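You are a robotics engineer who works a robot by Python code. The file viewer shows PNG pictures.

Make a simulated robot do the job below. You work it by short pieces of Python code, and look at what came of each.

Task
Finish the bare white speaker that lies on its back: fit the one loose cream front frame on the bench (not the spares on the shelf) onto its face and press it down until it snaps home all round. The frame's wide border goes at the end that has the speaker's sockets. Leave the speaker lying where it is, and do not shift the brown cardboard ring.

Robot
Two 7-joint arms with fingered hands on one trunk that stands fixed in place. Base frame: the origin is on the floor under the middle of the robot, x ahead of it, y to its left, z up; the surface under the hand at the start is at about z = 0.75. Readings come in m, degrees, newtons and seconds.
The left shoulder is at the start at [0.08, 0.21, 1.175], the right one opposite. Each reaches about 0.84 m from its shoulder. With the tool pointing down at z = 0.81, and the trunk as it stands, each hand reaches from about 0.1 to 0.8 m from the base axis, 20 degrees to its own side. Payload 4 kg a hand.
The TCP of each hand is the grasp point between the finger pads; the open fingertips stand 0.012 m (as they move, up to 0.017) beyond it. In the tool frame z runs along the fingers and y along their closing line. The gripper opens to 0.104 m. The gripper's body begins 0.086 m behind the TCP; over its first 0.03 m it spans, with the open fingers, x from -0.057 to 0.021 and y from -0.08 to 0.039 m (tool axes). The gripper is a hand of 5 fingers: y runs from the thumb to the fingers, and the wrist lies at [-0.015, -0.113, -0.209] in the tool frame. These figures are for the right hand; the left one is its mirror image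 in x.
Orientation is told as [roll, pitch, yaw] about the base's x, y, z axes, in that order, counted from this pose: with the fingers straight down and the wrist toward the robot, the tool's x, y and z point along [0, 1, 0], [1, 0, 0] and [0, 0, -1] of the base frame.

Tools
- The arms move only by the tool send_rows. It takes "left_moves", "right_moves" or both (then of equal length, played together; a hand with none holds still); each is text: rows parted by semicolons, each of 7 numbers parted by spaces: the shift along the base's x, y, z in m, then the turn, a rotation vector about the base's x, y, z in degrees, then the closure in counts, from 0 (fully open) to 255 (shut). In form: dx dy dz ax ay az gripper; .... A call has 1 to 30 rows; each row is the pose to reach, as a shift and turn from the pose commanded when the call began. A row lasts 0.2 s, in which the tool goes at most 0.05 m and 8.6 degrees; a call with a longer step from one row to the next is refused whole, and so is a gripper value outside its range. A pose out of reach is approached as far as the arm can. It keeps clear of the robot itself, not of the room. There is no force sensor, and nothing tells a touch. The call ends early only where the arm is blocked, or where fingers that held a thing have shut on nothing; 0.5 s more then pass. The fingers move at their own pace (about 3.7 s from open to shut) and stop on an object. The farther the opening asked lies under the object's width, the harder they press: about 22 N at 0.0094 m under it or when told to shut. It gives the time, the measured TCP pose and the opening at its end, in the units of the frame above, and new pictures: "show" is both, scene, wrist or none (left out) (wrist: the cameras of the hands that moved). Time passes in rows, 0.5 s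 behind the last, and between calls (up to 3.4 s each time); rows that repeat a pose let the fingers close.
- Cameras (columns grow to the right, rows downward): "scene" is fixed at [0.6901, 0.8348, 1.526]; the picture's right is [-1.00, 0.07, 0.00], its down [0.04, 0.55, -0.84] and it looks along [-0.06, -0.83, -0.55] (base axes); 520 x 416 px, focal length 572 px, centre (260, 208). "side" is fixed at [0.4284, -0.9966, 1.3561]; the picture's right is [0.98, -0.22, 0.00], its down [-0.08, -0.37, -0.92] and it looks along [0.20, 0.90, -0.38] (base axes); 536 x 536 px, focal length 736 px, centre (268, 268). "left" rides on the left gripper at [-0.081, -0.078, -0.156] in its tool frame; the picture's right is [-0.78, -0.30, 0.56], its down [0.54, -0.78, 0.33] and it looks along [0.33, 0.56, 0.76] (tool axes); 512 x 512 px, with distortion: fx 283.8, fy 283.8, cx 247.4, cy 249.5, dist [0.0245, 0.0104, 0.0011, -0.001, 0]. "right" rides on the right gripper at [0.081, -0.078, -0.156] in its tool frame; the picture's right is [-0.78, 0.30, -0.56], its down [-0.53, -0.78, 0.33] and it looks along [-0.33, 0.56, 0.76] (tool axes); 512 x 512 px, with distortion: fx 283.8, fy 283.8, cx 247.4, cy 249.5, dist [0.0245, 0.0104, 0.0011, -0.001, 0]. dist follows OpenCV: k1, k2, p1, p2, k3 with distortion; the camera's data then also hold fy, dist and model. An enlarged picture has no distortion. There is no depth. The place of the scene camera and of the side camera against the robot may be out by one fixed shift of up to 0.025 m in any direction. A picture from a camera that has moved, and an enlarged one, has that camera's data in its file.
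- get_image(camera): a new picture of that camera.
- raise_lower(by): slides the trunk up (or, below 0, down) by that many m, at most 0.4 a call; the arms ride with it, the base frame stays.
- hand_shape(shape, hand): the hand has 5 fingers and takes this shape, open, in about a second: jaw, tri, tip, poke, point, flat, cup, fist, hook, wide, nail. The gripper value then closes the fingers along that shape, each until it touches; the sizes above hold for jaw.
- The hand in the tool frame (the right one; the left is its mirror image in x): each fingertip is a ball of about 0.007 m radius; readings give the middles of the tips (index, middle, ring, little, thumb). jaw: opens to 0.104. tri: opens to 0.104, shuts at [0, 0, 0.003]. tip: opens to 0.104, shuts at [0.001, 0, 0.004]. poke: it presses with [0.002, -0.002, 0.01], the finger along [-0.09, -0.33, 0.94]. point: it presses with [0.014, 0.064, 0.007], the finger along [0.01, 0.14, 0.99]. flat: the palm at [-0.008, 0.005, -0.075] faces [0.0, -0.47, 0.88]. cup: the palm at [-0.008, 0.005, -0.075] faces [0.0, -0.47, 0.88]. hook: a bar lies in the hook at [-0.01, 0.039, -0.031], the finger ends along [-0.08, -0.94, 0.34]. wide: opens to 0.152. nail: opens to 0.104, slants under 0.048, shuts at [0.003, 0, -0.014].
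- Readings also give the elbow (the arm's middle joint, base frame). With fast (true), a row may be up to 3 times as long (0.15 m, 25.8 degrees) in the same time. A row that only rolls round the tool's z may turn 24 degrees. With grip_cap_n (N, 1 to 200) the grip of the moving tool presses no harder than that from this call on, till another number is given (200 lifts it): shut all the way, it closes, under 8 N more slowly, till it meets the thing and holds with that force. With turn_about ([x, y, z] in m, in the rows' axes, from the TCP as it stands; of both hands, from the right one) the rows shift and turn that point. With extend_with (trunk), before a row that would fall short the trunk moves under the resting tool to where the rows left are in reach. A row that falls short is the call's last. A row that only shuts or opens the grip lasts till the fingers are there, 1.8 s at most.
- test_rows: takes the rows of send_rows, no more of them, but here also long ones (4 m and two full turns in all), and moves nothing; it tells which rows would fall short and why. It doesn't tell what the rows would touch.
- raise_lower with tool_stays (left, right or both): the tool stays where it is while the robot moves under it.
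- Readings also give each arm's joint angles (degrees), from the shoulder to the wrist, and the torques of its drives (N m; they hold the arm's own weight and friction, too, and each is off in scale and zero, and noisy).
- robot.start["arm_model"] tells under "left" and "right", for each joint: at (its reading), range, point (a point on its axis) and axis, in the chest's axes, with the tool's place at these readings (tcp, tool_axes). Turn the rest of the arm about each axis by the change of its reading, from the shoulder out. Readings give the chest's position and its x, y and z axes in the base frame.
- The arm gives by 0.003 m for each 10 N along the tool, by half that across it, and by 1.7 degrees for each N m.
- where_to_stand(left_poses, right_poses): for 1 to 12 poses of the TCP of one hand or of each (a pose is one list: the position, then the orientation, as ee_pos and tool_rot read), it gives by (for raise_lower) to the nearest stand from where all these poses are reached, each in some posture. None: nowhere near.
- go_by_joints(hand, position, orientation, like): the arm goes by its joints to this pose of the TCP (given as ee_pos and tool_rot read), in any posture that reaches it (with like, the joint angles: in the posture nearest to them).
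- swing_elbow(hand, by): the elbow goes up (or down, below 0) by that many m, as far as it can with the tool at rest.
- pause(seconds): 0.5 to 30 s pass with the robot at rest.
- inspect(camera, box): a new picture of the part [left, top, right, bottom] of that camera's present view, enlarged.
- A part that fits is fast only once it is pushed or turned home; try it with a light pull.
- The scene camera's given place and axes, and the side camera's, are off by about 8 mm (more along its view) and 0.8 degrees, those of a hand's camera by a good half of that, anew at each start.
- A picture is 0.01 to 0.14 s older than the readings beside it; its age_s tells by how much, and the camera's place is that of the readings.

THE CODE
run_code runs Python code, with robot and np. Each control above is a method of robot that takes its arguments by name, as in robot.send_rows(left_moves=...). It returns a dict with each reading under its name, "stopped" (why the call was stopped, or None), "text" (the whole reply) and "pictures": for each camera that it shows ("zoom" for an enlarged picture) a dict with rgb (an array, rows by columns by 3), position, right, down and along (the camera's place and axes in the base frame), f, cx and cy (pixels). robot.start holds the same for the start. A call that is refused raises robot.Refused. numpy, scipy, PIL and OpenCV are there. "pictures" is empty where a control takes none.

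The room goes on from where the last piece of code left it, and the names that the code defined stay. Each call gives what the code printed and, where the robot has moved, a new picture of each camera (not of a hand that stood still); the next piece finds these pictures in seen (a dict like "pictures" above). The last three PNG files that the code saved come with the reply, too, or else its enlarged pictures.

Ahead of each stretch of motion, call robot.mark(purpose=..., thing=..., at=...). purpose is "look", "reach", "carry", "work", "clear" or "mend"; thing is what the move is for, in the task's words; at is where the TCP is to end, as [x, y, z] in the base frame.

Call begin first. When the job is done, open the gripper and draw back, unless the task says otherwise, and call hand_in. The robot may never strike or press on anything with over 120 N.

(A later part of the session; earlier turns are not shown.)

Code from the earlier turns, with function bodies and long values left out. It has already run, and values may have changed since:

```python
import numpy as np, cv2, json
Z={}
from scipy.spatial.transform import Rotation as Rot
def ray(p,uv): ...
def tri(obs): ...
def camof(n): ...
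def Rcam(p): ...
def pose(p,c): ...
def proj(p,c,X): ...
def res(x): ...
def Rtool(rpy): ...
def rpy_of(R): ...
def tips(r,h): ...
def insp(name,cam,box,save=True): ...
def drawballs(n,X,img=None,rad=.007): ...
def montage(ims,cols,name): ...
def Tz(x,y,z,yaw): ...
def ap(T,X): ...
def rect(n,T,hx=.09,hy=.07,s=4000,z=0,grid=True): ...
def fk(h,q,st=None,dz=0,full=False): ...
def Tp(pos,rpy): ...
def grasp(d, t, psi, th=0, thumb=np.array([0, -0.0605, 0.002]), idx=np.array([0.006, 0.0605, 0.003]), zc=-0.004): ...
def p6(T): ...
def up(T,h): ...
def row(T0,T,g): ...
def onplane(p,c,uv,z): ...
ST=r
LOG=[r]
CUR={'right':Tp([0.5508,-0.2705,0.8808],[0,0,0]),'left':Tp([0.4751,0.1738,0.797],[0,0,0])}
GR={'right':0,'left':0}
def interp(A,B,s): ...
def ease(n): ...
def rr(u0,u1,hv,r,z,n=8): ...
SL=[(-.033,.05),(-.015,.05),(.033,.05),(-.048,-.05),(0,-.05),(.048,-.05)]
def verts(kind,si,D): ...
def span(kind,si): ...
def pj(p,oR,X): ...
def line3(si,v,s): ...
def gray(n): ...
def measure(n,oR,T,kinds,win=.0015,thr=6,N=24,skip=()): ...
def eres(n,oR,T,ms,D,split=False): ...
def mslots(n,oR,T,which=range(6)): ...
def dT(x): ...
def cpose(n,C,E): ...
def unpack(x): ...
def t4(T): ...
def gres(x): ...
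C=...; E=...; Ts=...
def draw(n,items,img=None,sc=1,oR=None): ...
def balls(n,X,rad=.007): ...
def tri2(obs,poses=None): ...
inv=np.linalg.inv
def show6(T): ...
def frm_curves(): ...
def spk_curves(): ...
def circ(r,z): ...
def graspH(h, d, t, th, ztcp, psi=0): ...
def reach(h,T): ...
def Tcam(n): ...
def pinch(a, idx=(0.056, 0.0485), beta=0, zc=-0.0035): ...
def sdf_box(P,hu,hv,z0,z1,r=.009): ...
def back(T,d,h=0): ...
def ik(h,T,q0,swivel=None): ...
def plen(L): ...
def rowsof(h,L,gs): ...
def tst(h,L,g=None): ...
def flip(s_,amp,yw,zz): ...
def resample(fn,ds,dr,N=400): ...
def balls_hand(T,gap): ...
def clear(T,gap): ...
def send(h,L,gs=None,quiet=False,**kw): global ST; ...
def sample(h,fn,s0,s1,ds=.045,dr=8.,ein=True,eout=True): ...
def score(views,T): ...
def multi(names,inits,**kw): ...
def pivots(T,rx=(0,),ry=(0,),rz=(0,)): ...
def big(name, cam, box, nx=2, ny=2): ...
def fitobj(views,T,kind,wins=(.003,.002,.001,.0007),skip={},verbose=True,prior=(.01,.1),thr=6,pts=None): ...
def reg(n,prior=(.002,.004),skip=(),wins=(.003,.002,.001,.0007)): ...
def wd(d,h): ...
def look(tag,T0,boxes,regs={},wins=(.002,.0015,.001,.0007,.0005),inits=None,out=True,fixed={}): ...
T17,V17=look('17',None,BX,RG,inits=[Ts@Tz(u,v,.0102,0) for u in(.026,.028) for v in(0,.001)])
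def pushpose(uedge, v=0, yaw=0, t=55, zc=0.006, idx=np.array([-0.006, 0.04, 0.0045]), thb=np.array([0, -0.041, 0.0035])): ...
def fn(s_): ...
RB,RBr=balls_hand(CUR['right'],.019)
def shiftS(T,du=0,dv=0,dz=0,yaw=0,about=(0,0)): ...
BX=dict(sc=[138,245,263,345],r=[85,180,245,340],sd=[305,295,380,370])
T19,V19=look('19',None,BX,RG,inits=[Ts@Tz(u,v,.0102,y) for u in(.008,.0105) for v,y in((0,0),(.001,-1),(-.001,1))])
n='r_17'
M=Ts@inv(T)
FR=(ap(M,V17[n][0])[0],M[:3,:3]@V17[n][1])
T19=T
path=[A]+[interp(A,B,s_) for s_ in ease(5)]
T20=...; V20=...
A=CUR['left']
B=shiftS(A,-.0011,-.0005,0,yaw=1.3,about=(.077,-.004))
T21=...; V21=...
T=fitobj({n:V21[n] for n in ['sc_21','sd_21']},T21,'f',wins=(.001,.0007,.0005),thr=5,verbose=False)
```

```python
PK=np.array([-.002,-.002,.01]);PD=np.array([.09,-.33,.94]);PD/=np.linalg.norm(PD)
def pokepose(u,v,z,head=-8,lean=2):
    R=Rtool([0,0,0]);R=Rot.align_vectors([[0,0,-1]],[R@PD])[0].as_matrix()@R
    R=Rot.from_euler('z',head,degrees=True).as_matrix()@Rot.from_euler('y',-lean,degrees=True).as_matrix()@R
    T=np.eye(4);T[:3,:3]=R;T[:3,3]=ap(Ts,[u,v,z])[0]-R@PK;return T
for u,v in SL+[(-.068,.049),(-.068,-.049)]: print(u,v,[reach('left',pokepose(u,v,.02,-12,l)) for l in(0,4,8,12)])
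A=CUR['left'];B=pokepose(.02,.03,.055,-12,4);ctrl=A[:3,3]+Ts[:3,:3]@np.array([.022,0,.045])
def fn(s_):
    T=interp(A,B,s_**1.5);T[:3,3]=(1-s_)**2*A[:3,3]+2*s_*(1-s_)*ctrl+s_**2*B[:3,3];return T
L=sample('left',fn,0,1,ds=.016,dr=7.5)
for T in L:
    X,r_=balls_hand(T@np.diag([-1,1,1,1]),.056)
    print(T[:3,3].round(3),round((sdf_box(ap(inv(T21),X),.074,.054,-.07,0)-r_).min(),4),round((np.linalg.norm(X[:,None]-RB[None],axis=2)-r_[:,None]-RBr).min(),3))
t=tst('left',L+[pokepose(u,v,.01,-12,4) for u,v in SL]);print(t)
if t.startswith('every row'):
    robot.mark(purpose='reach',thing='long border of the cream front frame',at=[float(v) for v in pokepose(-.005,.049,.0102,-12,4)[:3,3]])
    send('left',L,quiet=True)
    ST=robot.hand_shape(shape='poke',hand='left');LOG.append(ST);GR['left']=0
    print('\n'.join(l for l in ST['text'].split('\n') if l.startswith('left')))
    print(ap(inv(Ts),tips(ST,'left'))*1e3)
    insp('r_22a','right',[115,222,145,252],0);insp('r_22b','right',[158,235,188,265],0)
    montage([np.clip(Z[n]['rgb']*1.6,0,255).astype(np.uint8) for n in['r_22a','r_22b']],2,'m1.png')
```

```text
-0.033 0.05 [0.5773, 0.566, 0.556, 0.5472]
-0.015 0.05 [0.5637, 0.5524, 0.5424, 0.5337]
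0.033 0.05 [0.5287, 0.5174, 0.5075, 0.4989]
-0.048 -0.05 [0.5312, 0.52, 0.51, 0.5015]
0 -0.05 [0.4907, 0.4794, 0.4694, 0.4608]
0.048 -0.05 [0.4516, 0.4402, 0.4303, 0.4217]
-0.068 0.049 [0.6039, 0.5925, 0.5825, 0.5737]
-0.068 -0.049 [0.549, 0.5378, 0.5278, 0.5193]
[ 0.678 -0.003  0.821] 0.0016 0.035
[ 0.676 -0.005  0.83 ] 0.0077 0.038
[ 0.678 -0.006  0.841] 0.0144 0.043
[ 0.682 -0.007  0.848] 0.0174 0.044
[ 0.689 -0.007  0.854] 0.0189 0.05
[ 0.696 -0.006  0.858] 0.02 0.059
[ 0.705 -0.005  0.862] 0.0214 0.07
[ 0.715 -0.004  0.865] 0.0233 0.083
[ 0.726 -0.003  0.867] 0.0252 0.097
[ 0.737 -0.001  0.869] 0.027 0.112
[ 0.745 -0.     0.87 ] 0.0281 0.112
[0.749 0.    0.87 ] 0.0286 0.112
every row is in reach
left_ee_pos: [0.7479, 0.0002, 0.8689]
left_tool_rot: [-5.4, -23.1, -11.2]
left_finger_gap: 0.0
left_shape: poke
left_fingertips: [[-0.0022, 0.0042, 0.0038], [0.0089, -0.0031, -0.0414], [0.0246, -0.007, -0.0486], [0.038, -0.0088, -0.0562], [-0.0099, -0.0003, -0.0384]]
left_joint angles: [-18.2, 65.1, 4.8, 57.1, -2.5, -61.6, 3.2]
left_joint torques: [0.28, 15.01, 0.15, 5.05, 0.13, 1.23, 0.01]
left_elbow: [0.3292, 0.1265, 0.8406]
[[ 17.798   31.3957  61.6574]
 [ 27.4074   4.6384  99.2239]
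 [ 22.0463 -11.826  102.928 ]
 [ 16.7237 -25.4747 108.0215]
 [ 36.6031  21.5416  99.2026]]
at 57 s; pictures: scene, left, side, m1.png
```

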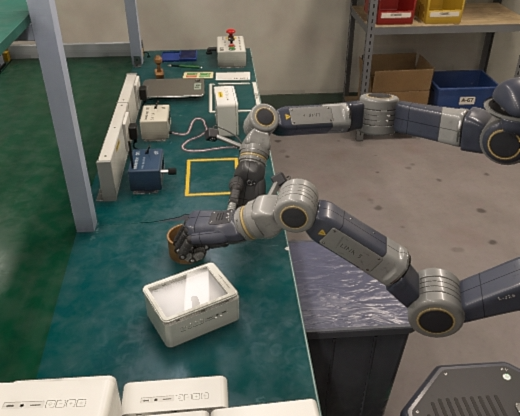

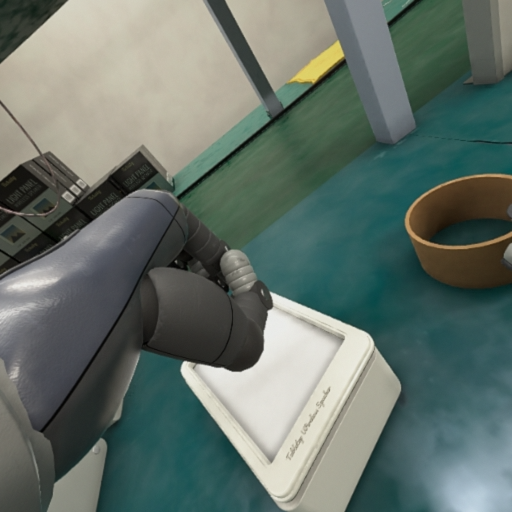

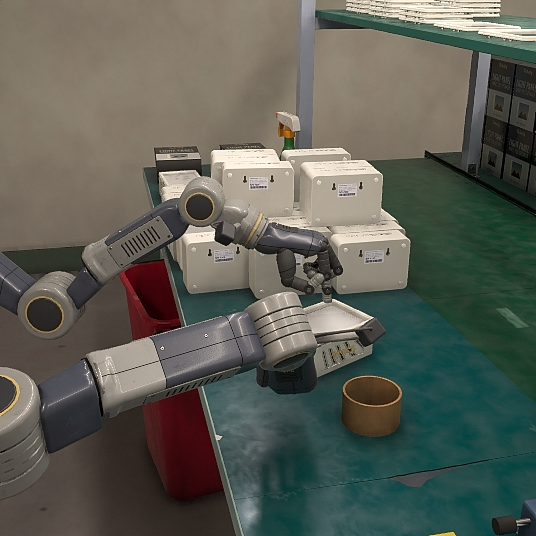

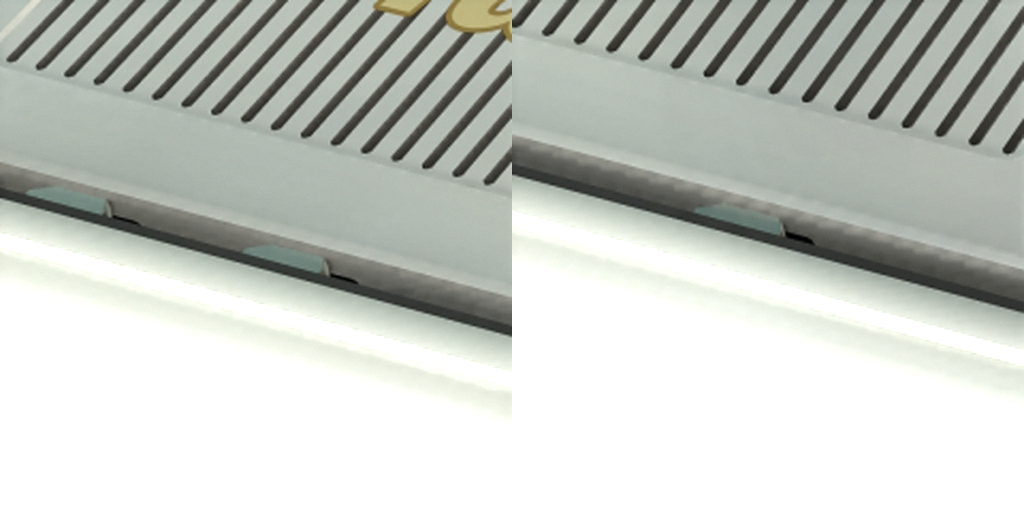

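```python
insp('sc_22t','scene',[170,235,210,267],0);insp('sd_22t','side',[308,272,348,312],0)
r=robot.get_image(camera='right');uv=proj(r['pictures']['right'],C['right'],tips(ST,'left')[0])[0];insp('r_22t','right',[uv[0]-30,uv[1]-30,uv[0]+30,uv[1]+30],0)
Tm=Tp(ST['left_ee_pos'],ST['left_tool_rot'])
montage([draw(n,[balls(n,tips(ST,'left')[:1]),balls(n,ap(Tm,PK),.0005)],oR=FR if n[0]=='r' else None) for n in['sc_22t','sd_22t','r_22t']],3,'m1.png')
```

```text
at 57 s; pictures: m1.png
```

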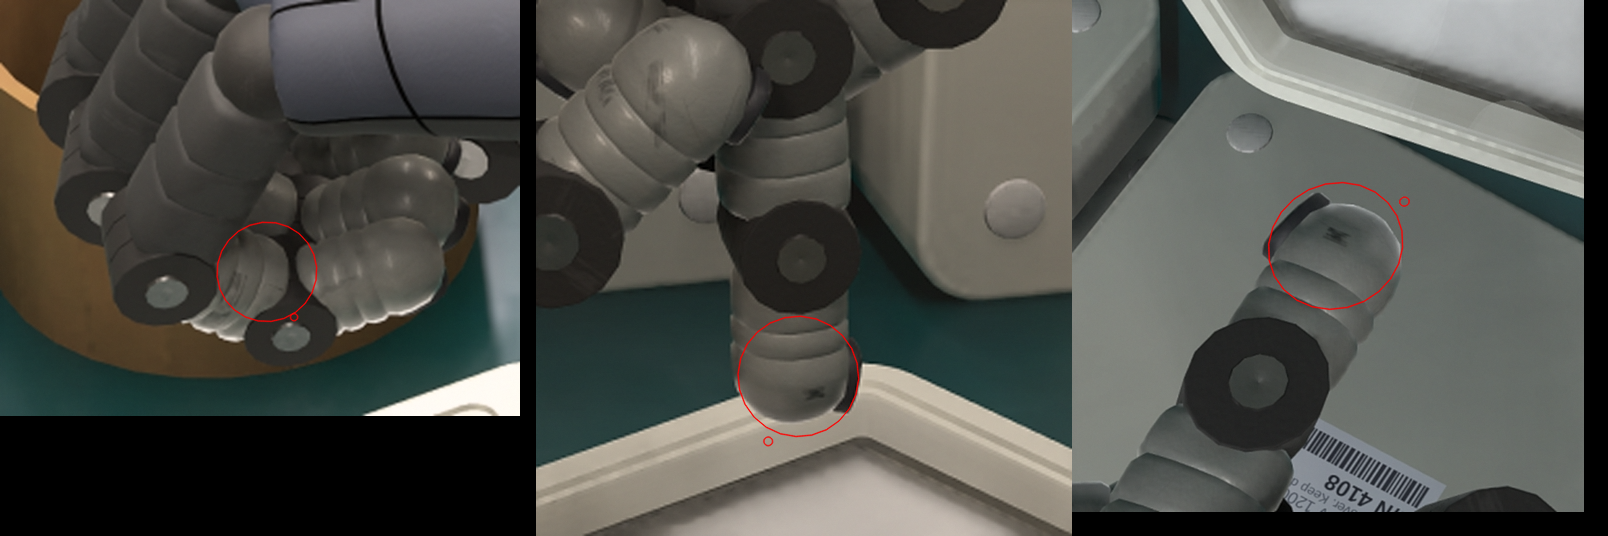

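```python
PKc=np.array([-.0022,.0036,.0036])
def pokepose(u,v,z,head=-12,lean=2):
    R=Rtool([0,0,0]);R=Rot.align_vectors([[0,0,-1]],[R@PD])[0].as_matrix()@R
    R=Rot.from_euler('z',head,degrees=True).as_matrix()@Rot.from_euler('y',-lean,degrees=True).as_matrix()@R
    T=np.eye(4);T[:3,:3]=R;T[:3,3]=ap(Ts,[u,v,z+.007])[0]-R@PKc;return T
def jac(h,st,pt):
    T,pts,ax=fk(h,st[h+'_joint angles'],st,full=True);return np.cross(ax,ap(T,pt)[0]-pts)
def rep():
    print('tip bottom',(ap(inv(Ts),tips(ST,'left'))[0]-[0,0,.007])*1e3,'cmd',(ap(inv(Ts)@CUR['left'],PKc)[0]-[0,0,.007])*1e3,'tip in tool',ST['left_fingertips'][0],'torques',ST['left_joint torques'],'per N up',-jac('left',ST,PKc)[:,2].round(2),ST['stopped'])
A=CUR['left'];B=pokepose(-.005,.0505,.0092);ctrl=B[:3,3]+[0,0,.035]
def bez(A,B,ctrl):
    def fn(s_):
        T=interp(A,B,s_);T[:3,3]=(1-s_)**2*A[:3,3]+2*s_*(1-s_)*ctrl+s_**2*B[:3,3];return T
    return fn
fn=bez(A,B,ctrl);L=[fn(s_) for s_ in [.1,.3,.52,.7,.83,.91,.96,1]]
send('left',L,quiet=True);rep()
def look2(tag,inits,out=True):
    T,V=look(tag,None,BX,fixed=dict(r=FR),inits=inits,out=out)
    T2=fitobj({n:V[n] for n in ['sc_'+tag,'sd_'+tag]},T,'f',wins=(.001,.0007,.0005),thr=5,verbose=False);print('fixed cams',show6(inv(Ts)@T2));return T2
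T23=look2('23',[T21])
```

```text
tip bottom [-0.6865 47.0234  7.2667] cmd [-5.  50.5  9.2] tip in tool [-0.0016, -0.0002, 0.0028] torques [0.33, 14.58, 0.2, 4.92, 0.04, 0.89, 0.07] per N up [-0.   -0.73  0.   -0.46 -0.03 -0.19 -0.02] None
   sc_23 [('fo', 0, 23, -1.1), ('fo', 1, 24, 1.0), ('fo', 2, 9, 0.5), ('fo', 3, 24, -0.4), ('fi', 0, 23, 0.0), ('fi', 1, 19, -1.5), ('fi', 2, 24, 0.0), ('fi', 3, 4, -0.6)]
   r_23 [('fo', 0, 24, 0.2), ('fo', 1, 19, -0.3), ('fo', 2, 24, 0.4), ('fo', 3, 12, -0.1), ('fi', 0, 24, 0.1), ('fi', 1, 16, -1.4), ('fi', 2, 9, 0.3), ('fi', 3, 16, 0.0)]
   sd_23 [('fo', 1, 16, 2.1), ('fo', 2, 6, -0.3), ('fo', 3, 5, -2.9), ('fi', 1, 15, 0.0), ('fi', 2, 9, -0.6)]
inliers 225 rel speaker [-0.92  2.11 10.36 -0.07  0.07 -0.23]
[[-33.7  52.5   0.1]
 [-15.7  52.4   0.1]
 [ 32.3  52.2   0.1]
 [-49.1 -48.    0.3]
 [ -1.1 -48.2   0.2]
 [ 46.9 -48.3   0.2]]
fixed cams [-1.06  2.24 10.26 -0.07 -0.07 -0.24]
at 59 s; pictures: scene, left, side, m1.png
```

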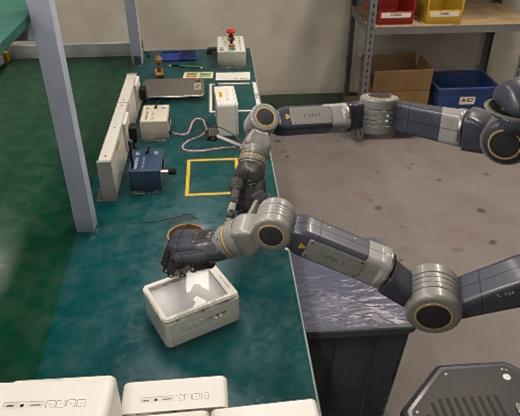

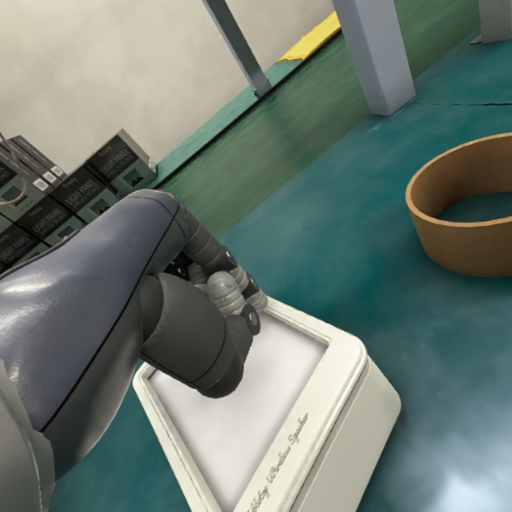

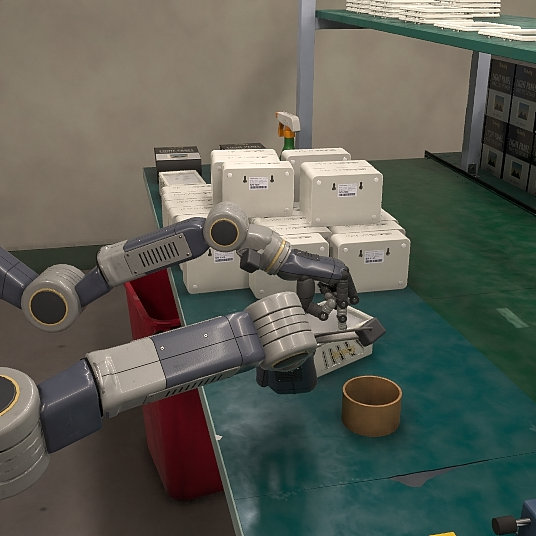

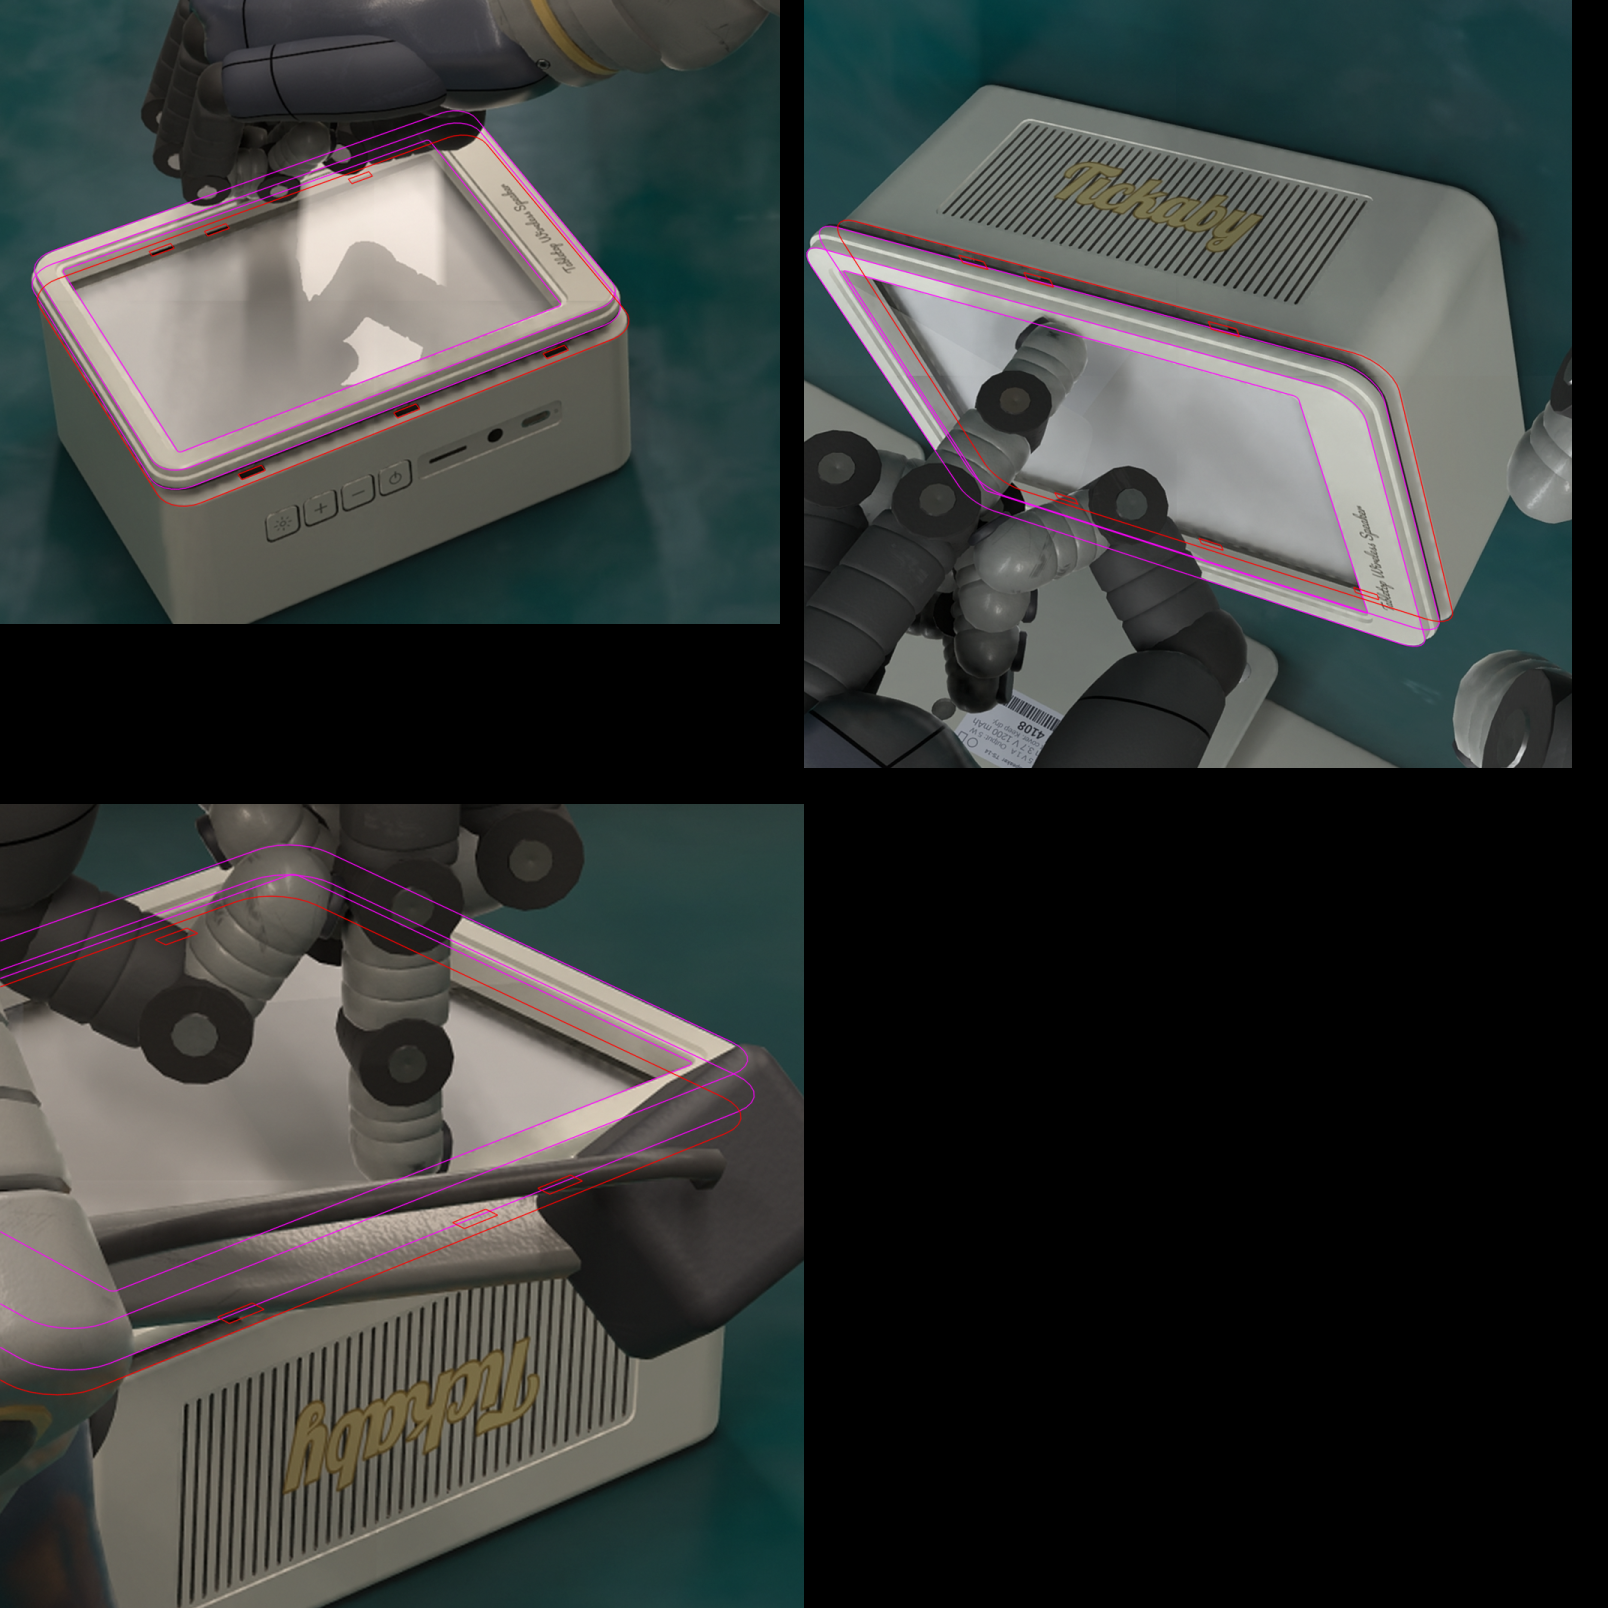

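```python
A=CUR['left']
robot.mark(purpose='work',thing='cream front frame: ease its clips into the slots',at=[float(v) for v in shiftS(A,.001,.001,-.0012)[:3,3]])
L=[shiftS(A,*d) for d in [(0,.002,.002),(-.0003,.0045,.0015),(-.0003,.0045,-.0012),(0,.0038,-.0014),(.0003,.003,-.0014),(.0006,.0022,-.0014),(.0009,.0012,-.0014)]]
send('left',L,quiet=True);PKc=np.array([-.0018,0,.003]);rep()
T24=look2('24',[T23,Ts@Tz(-.0005,.001,.0102,0),Ts@Tz(0,0,.0102,0),Ts@Tz(0,0,.009,0),Ts@Tz(0,0,.0075,0)])
```

```text
tip bottom [-0.6483 48.8971  5.1624] cmd [-1.5565 49.1711  7.0153] tip in tool [-0.0016, -0.0002, 0.0028] torques [0.75, 14.96, 0.28, 5.75, 0.07, 0.91, 0.03] per N up [-0.   -0.73  0.   -0.46 -0.03 -0.18 -0.02] None
   sc_24 [('fo', 0, 24, -1.5), ('fo', 1, 24, 1.6), ('fo', 2, 12, 0.3), ('fo', 3, 24, -0.2), ('fi', 0, 15, -0.3), ('fi', 1, 4, -1.9), ('fi', 2, 24, -0.2), ('fi', 3, 5, -0.2)]
   r_24 [('fo', 0, 24, 0.2), ('fo', 1, 18, -0.0), ('fo', 2, 24, 0.9), ('fo', 3, 11, -0.0), ('fi', 0, 23, -0.0), ('fi', 1, 14, -1.1), ('fi', 2, 7, 0.3), ('fi', 3, 14, 0.2)]
   sd_24 [('fo', 1, 13, 3.6), ('fo', 2, 6, -1.7), ('fi', 1, 11, 2.5), ('fi', 2, 4, -1.3)]
inliers 177 rel speaker [-0.09 -0.05  8.28 -0.28  0.17  0.2 ]
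[[-33.3  50.   -2.1]
 [-15.3  50.1  -2.1]
 [ 32.7  50.3  -2.3]
 [-47.9 -50.5  -1.5]
 [  0.1 -50.4  -1.7]
 [ 48.1 -50.2  -1.8]]
fixed cams [-0.55  0.38  7.91 -0.24 -0.19  0.  ]
at 61 s; pictures: scene, side, m1.png
```

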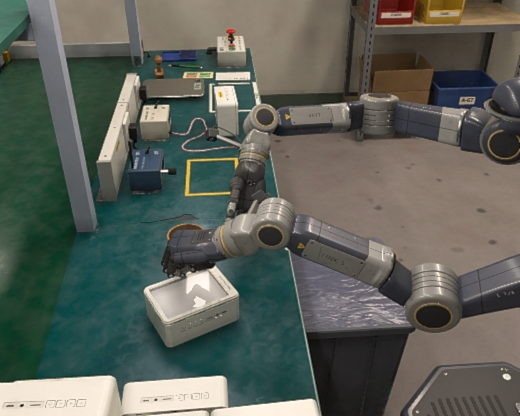

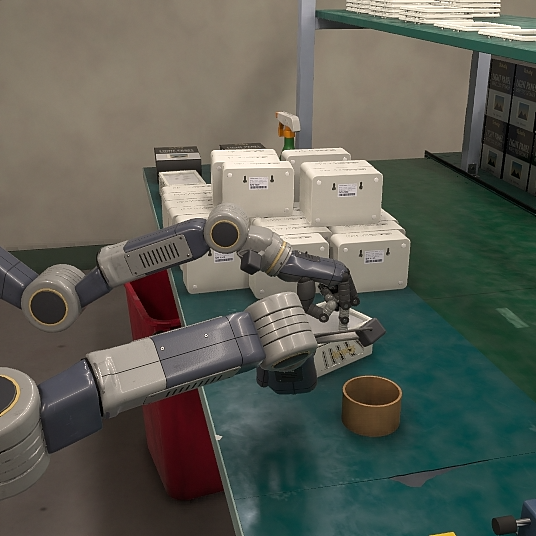

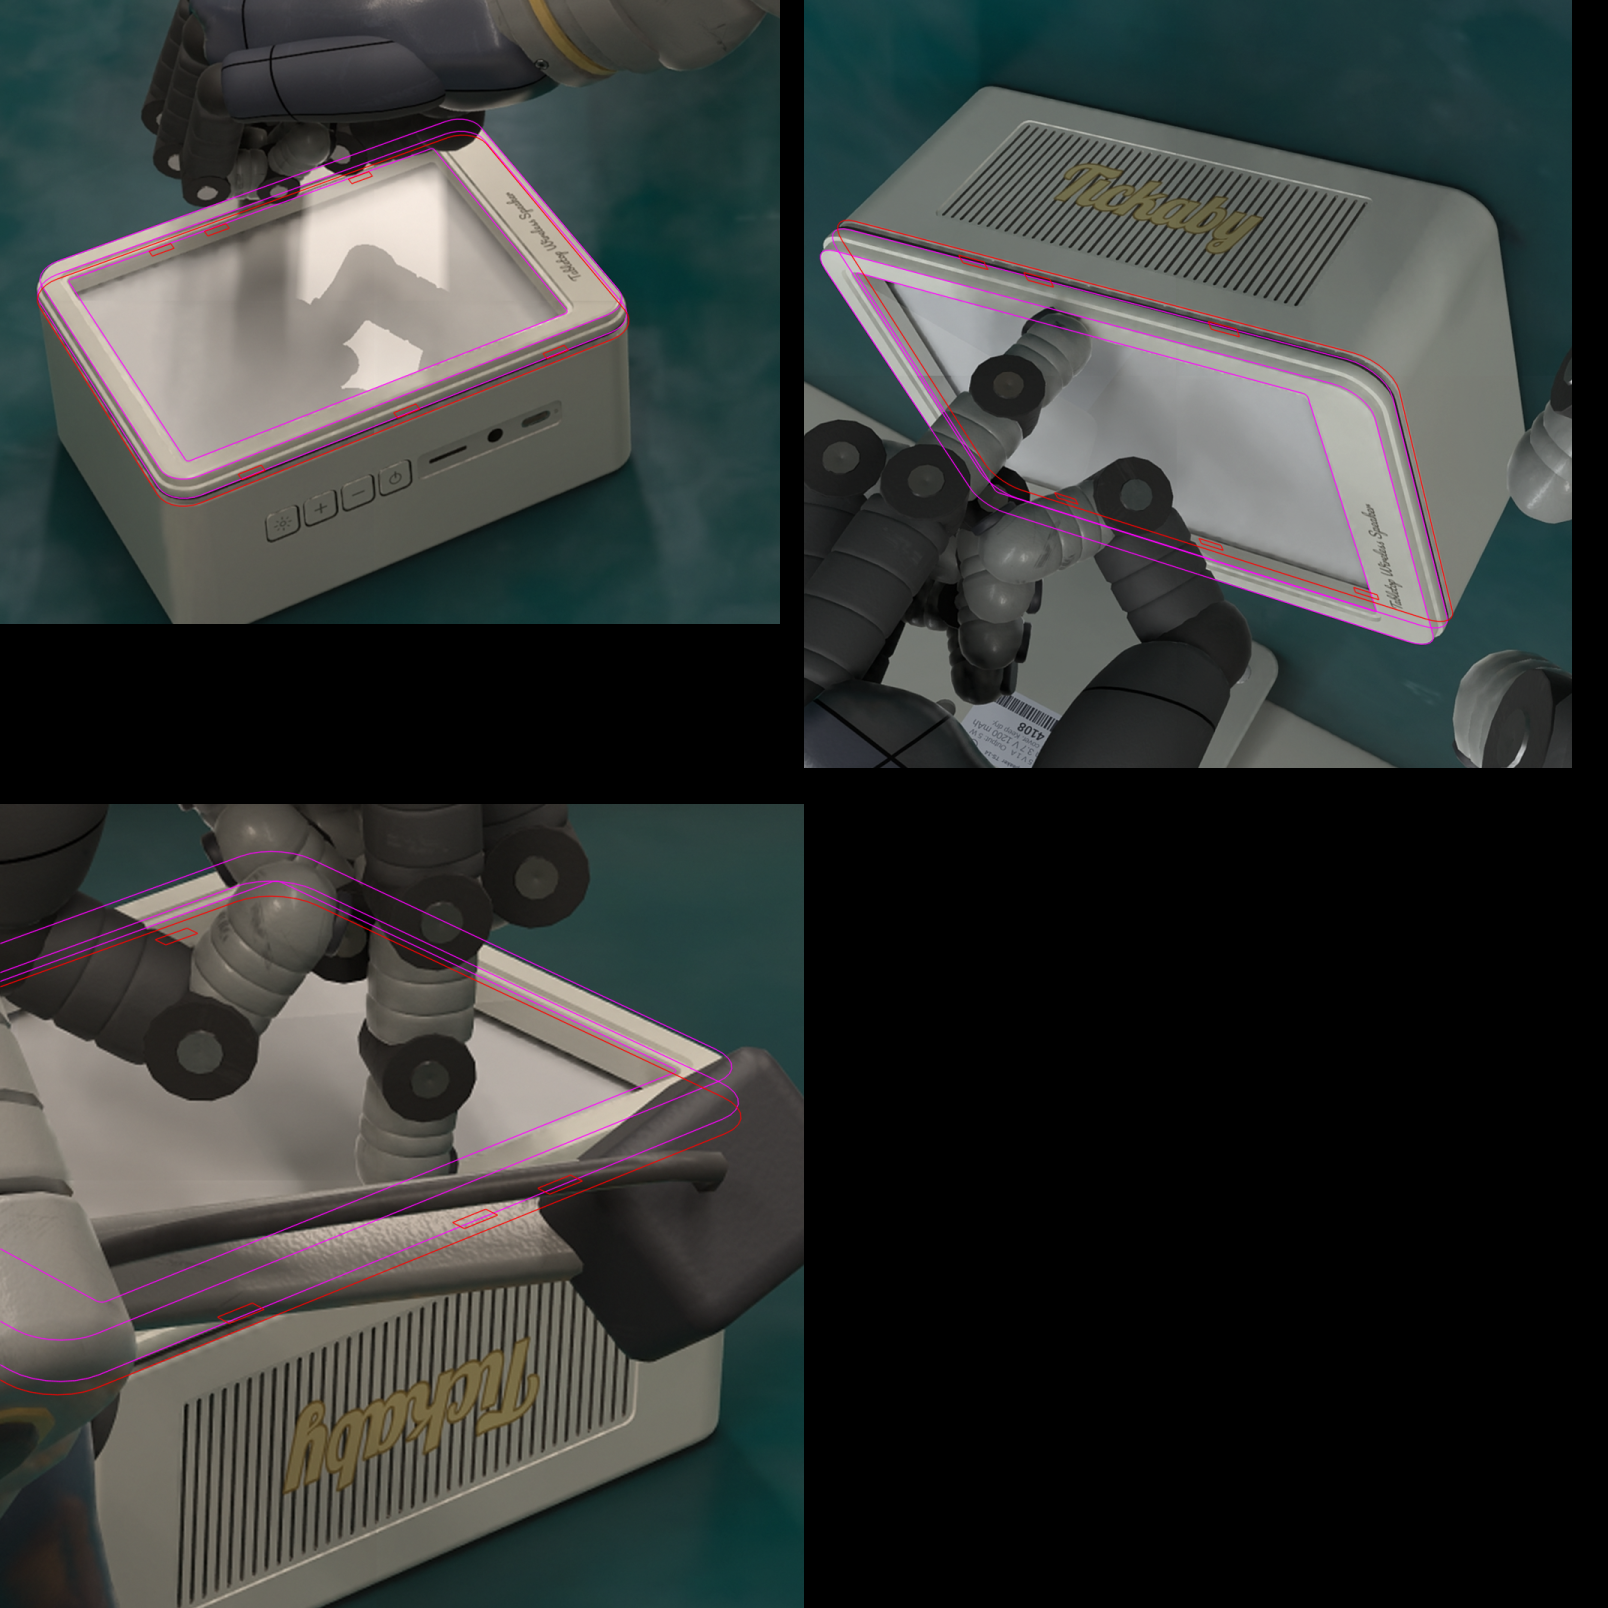

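```python
def gaps(tag):
    ims=[insp('r_g%sa'%tag,'right',[88,210,143,265],0),insp('r_g%sb'%tag,'right',[160,230,215,285],0),insp('sc_g%sa'%tag,'scene',[150,302,190,334],0),insp('sc_g%sb'%tag,'scene',[206,280,246,312],0)]
    return [cv2.resize(i['rgb'],None,fx=.75,fy=.75,interpolation=cv2.INTER_AREA) for i in ims]
g0=gaps('0')
A=CUR['left'];B=shiftS(A,0,.0003,-.009)
robot.mark(purpose='work',thing='cream front frame: press it home',at=[float(v) for v in B[:3,3]])
send('left',[interp(A,B,s_) for s_ in ease(5)],quiet=True);rep()
T25=look2('25',[T24,Ts@Tz(0,0,.007,0),Ts@dT(np.r_[0,0,.0074,-.015,0,0])])
g1=gaps('1');montage(g0+g1,4,'m2.png')
```

```text
tip bottom [-1.229  49.3231  4.6496] cmd [-1.5565 49.4711 -1.9847] tip in tool [-0.0013, 0.0016, 0.0033] torques [0.62, 9.8, 0.18, 1.15, -0.2, -0.42, -0.06] per N up [-0.   -0.73  0.   -0.46 -0.03 -0.19 -0.02] None
   sc_25 [('fo', 0, 23, 0.7), ('fo', 1, 17, 1.9), ('fo', 2, 12, 0.7), ('fo', 3, 24, 0.6), ('fi', 0, 11, 1.6), ('fi', 1, 19, 0.0), ('fi', 2, 4, 0.3)]
   r_25 [('fo', 0, 24, -0.5), ('fo', 1, 16, 0.5), ('fo', 2, 24, -0.6), ('fo', 3, 11, -0.8), ('fi', 0, 24, -0.3), ('fi', 1, 12, -0.7), ('fi', 2, 5, -1.0), ('fi', 3, 13, -0.6)]
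   sd_25 [('fo', 1, 14, -0.4), ('fo', 2, 6, -1.6), ('fo', 3, 5, 3.0), ('fi', 1, 11, -2.3)]
inliers 192 rel speaker [-0.8   0.93  7.44 -1.36  0.06  0.43]
[[-34.2  50.7  -3.9]
 [-16.2  50.8  -3.9]
 [ 31.8  51.2  -4. ]
 [-48.4 -49.9  -1.5]
 [ -0.4 -49.5  -1.6]
 [ 47.6 -49.2  -1.6]]
fixed cams [-0.76  0.37  7.82 -1.34 -0.09  0.24]
at 62 s; pictures: scene, side, m1.png, m2.png
```

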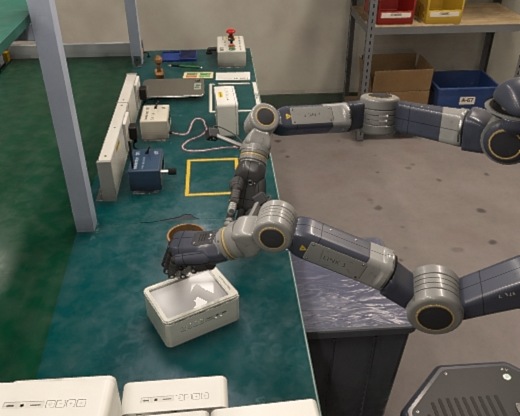

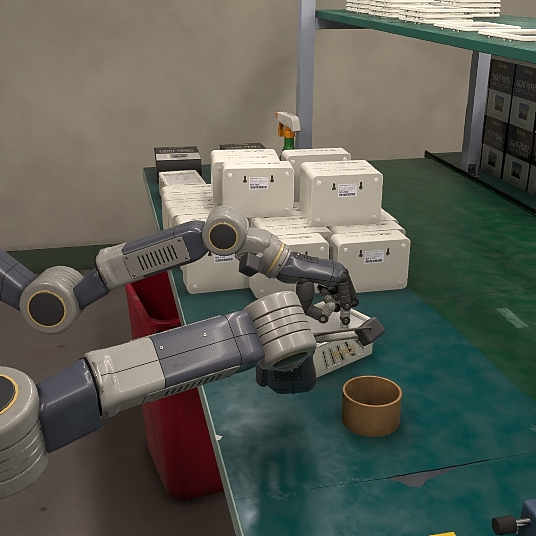

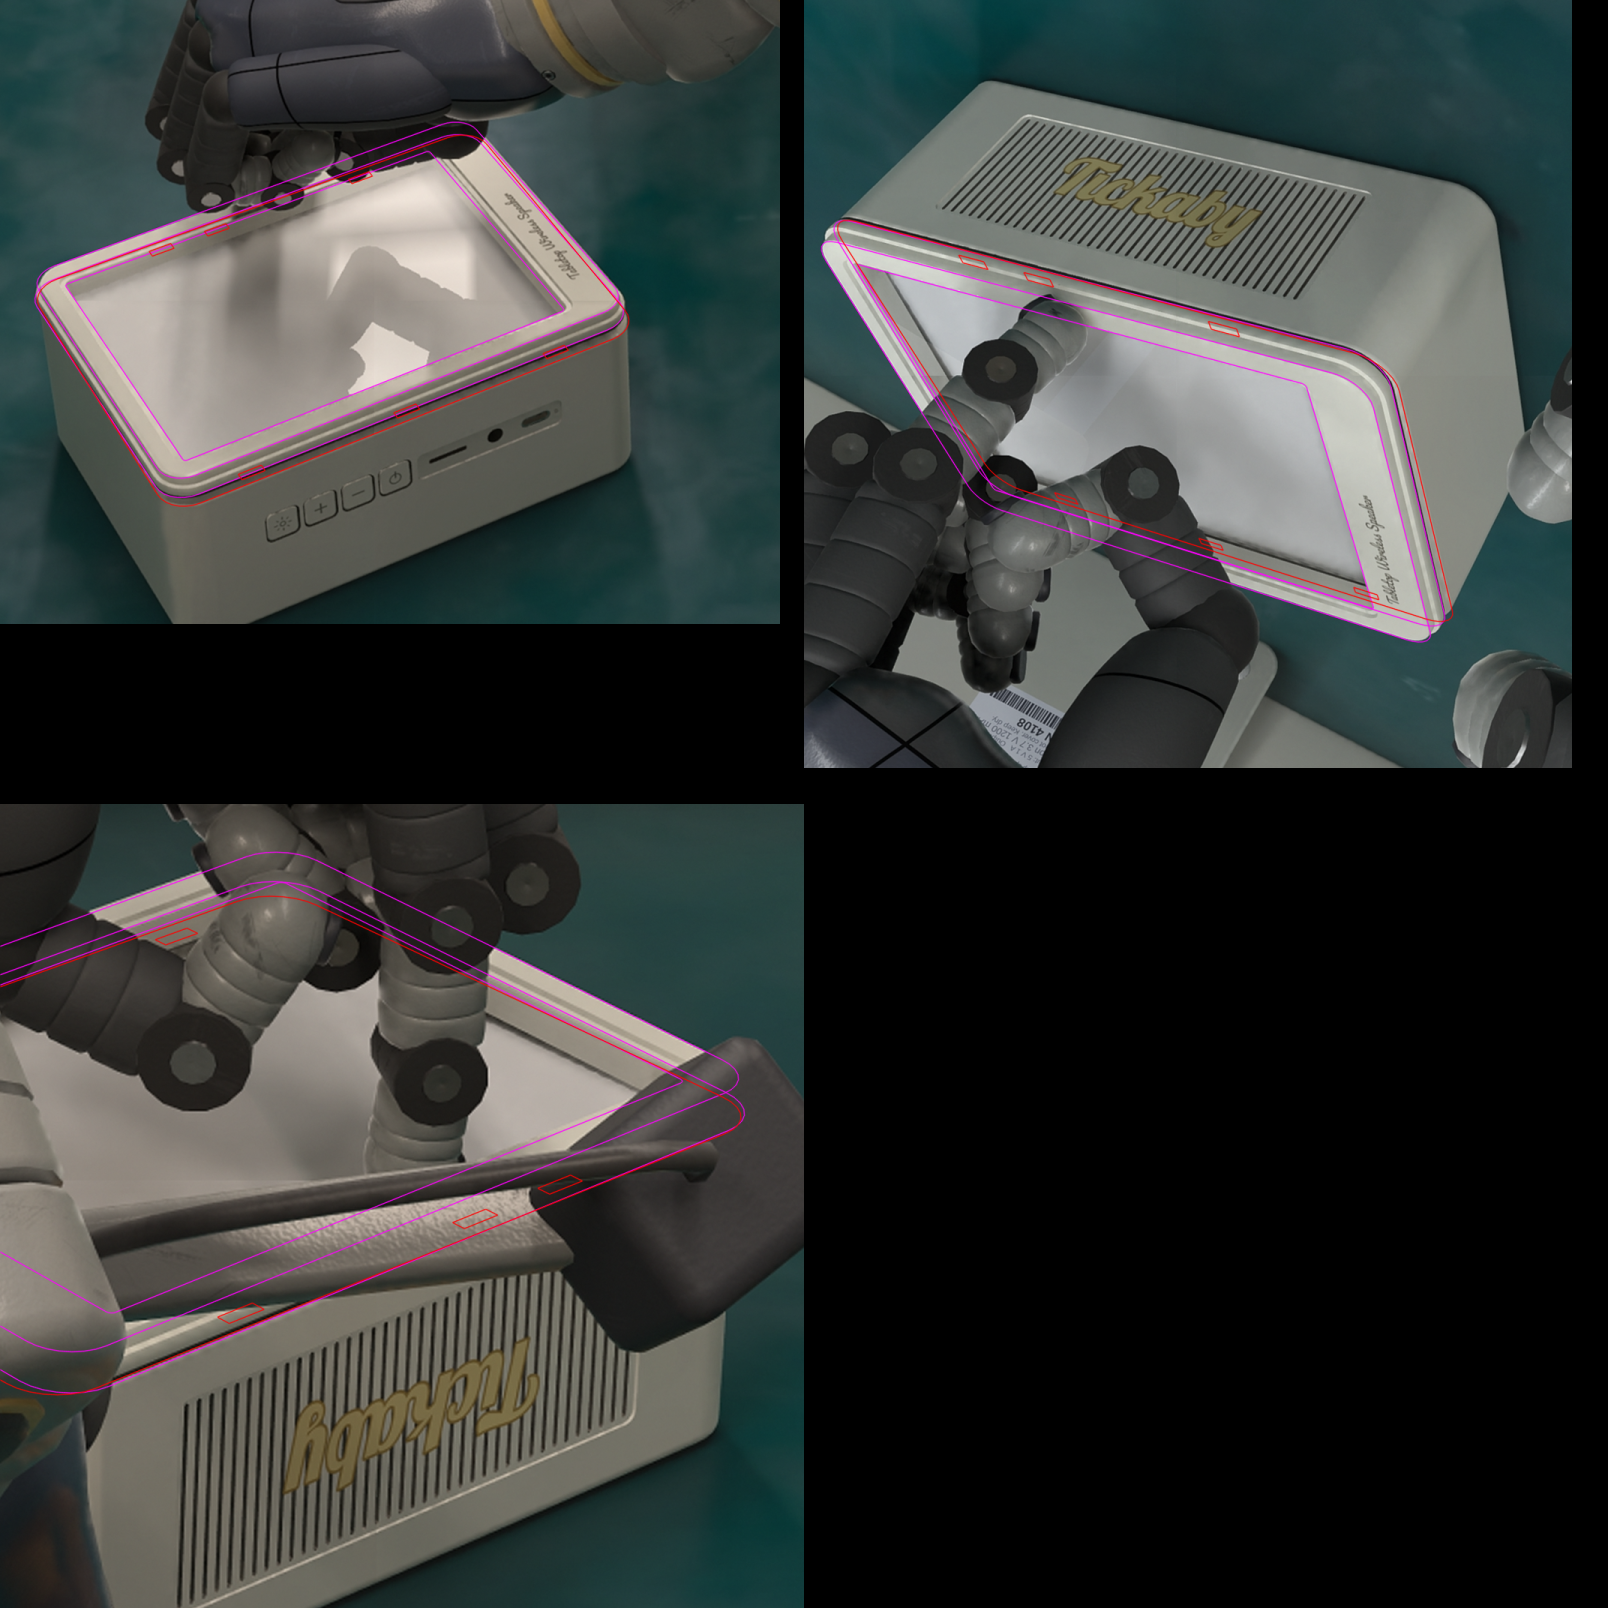

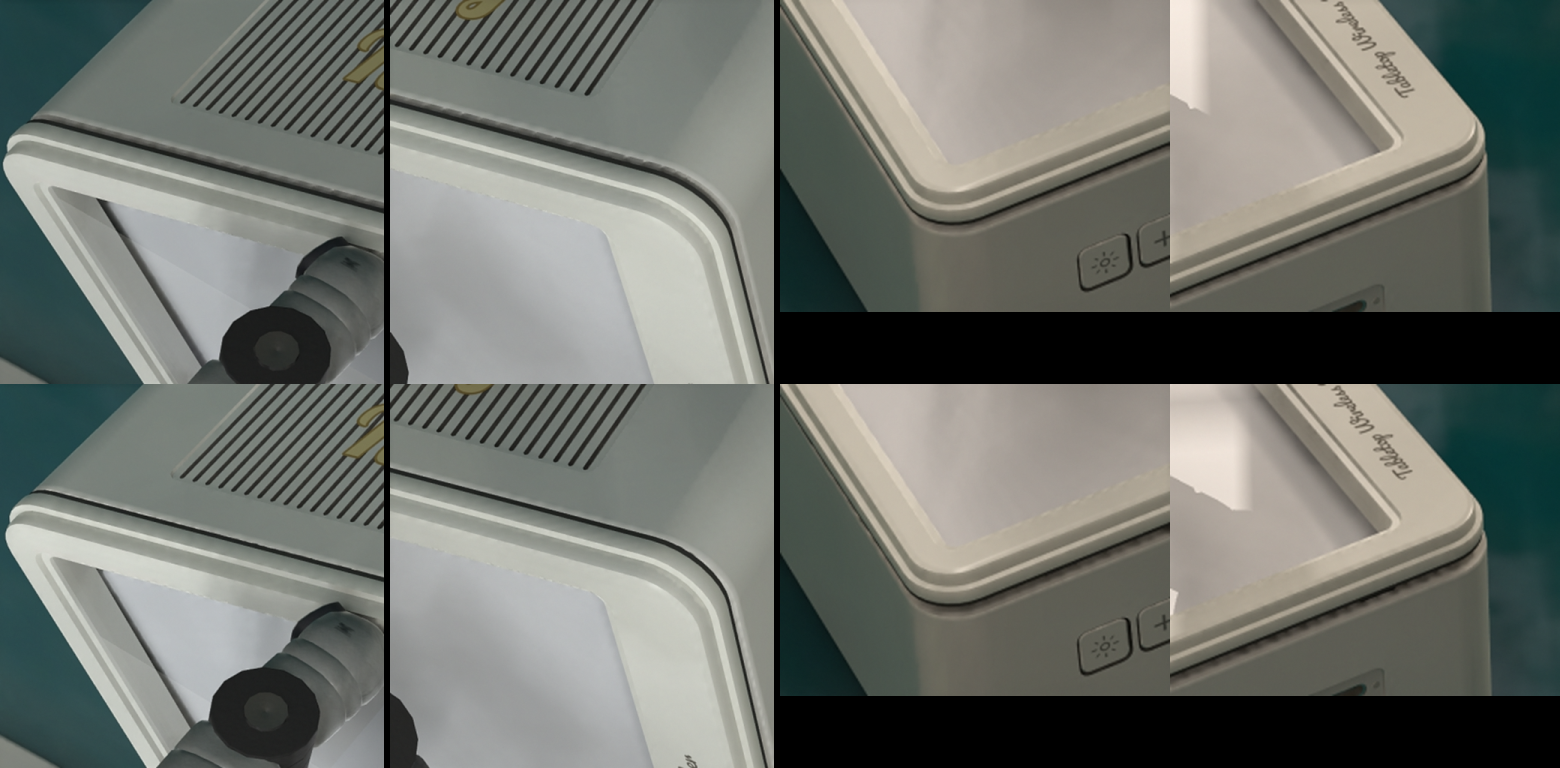

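```python
def hop(u,v,zend,head=-12,lean=2,h=.022):
    A=CUR['left'];a=ap(inv(Ts)@A,PKc)[0]-[0,0,.007];n=max(3,int(np.ceil(np.hypot(u-a[0],v-a[1])/.018)))
    L=[pokepose(a[0],a[1],z,head,lean) for z in ((a[2]+.012)/2,.013)]
    for s_,k in zip(ease(n),np.arange(1,n+1)/n): L.append(pokepose(a[0]+(u-a[0])*s_,a[1]+(v-a[1])*s_,.014+(h-.014)*np.sin(np.pi*k),head,lean))
    m=int(np.ceil((.014-zend)/.003));return L+[pokepose(u,v,z,head,lean) for z in np.linspace(.014,zend,m+1)[1:]]
L=hop(-.0015,-.0485,-.006);t=tst('left',L);print(len(L),t)
if t.startswith('every row'):
    robot.mark(purpose='work',thing='cream front frame: press it home',at=[float(v) for v in L[-1][:3,3]])
    send('left',L,quiet=True);rep()
    T26=look2('26',[Ts@Tz(0,0,.0066,0),Ts@dT(np.r_[0,0,.0074,-.015,0,0]),Ts@dT(np.r_[0,0,.0074,.015,0,0])])
    g2=gaps('2');montage(g1+g2,4,'m2.png')
```

```text
15 every row is in reach
tip bottom [ -0.8702 -48.9231   4.9965] cmd [ -1.5 -48.5  -6. ] tip in tool [-0.0016, 0.0, 0.0033] torques [0.81, 5.99, 0.26, -1.19, -0.56, -1.02, -0.17] per N up [-0.   -0.66 -0.   -0.43 -0.05 -0.18 -0.02] None
   sc_26 [('fo', 1, 21, -1.2), ('fo', 2, 20, -0.4), ('fo', 3, 14, 1.2), ('fi', 1, 21, 0.7), ('fi', 2, 18, -0.5)]
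   r_26 [('fo', 0, 24, -0.1), ('fo', 1, 24, 1.6), ('fo', 2, 24, -1.5), ('fi', 0, 24, 0.2), ('fi', 1, 22, 0.5)]
   sd_26 [('fo', 1, 23, -0.0), ('fo', 3, 10, 0.3), ('fi', 1, 23, -1.9), ('fi', 3, 9, 1.4)]
inliers 154 rel speaker [-0.51  0.22  7.33  0.63  0.    0.47]
[[-33.9  50.3  -2.3]
 [-15.9  50.5  -2.3]
 [ 32.1  50.8  -2.3]
 [-48.1 -50.3  -3.4]
 [ -0.1 -49.9  -3.4]
 [ 47.9 -49.5  -3.4]]
fixed cams [-0.49 -0.42  7.66  0.97 -0.14 -0.01]
at 66 s; pictures: scene, left, side, m1.png, m2.png
```

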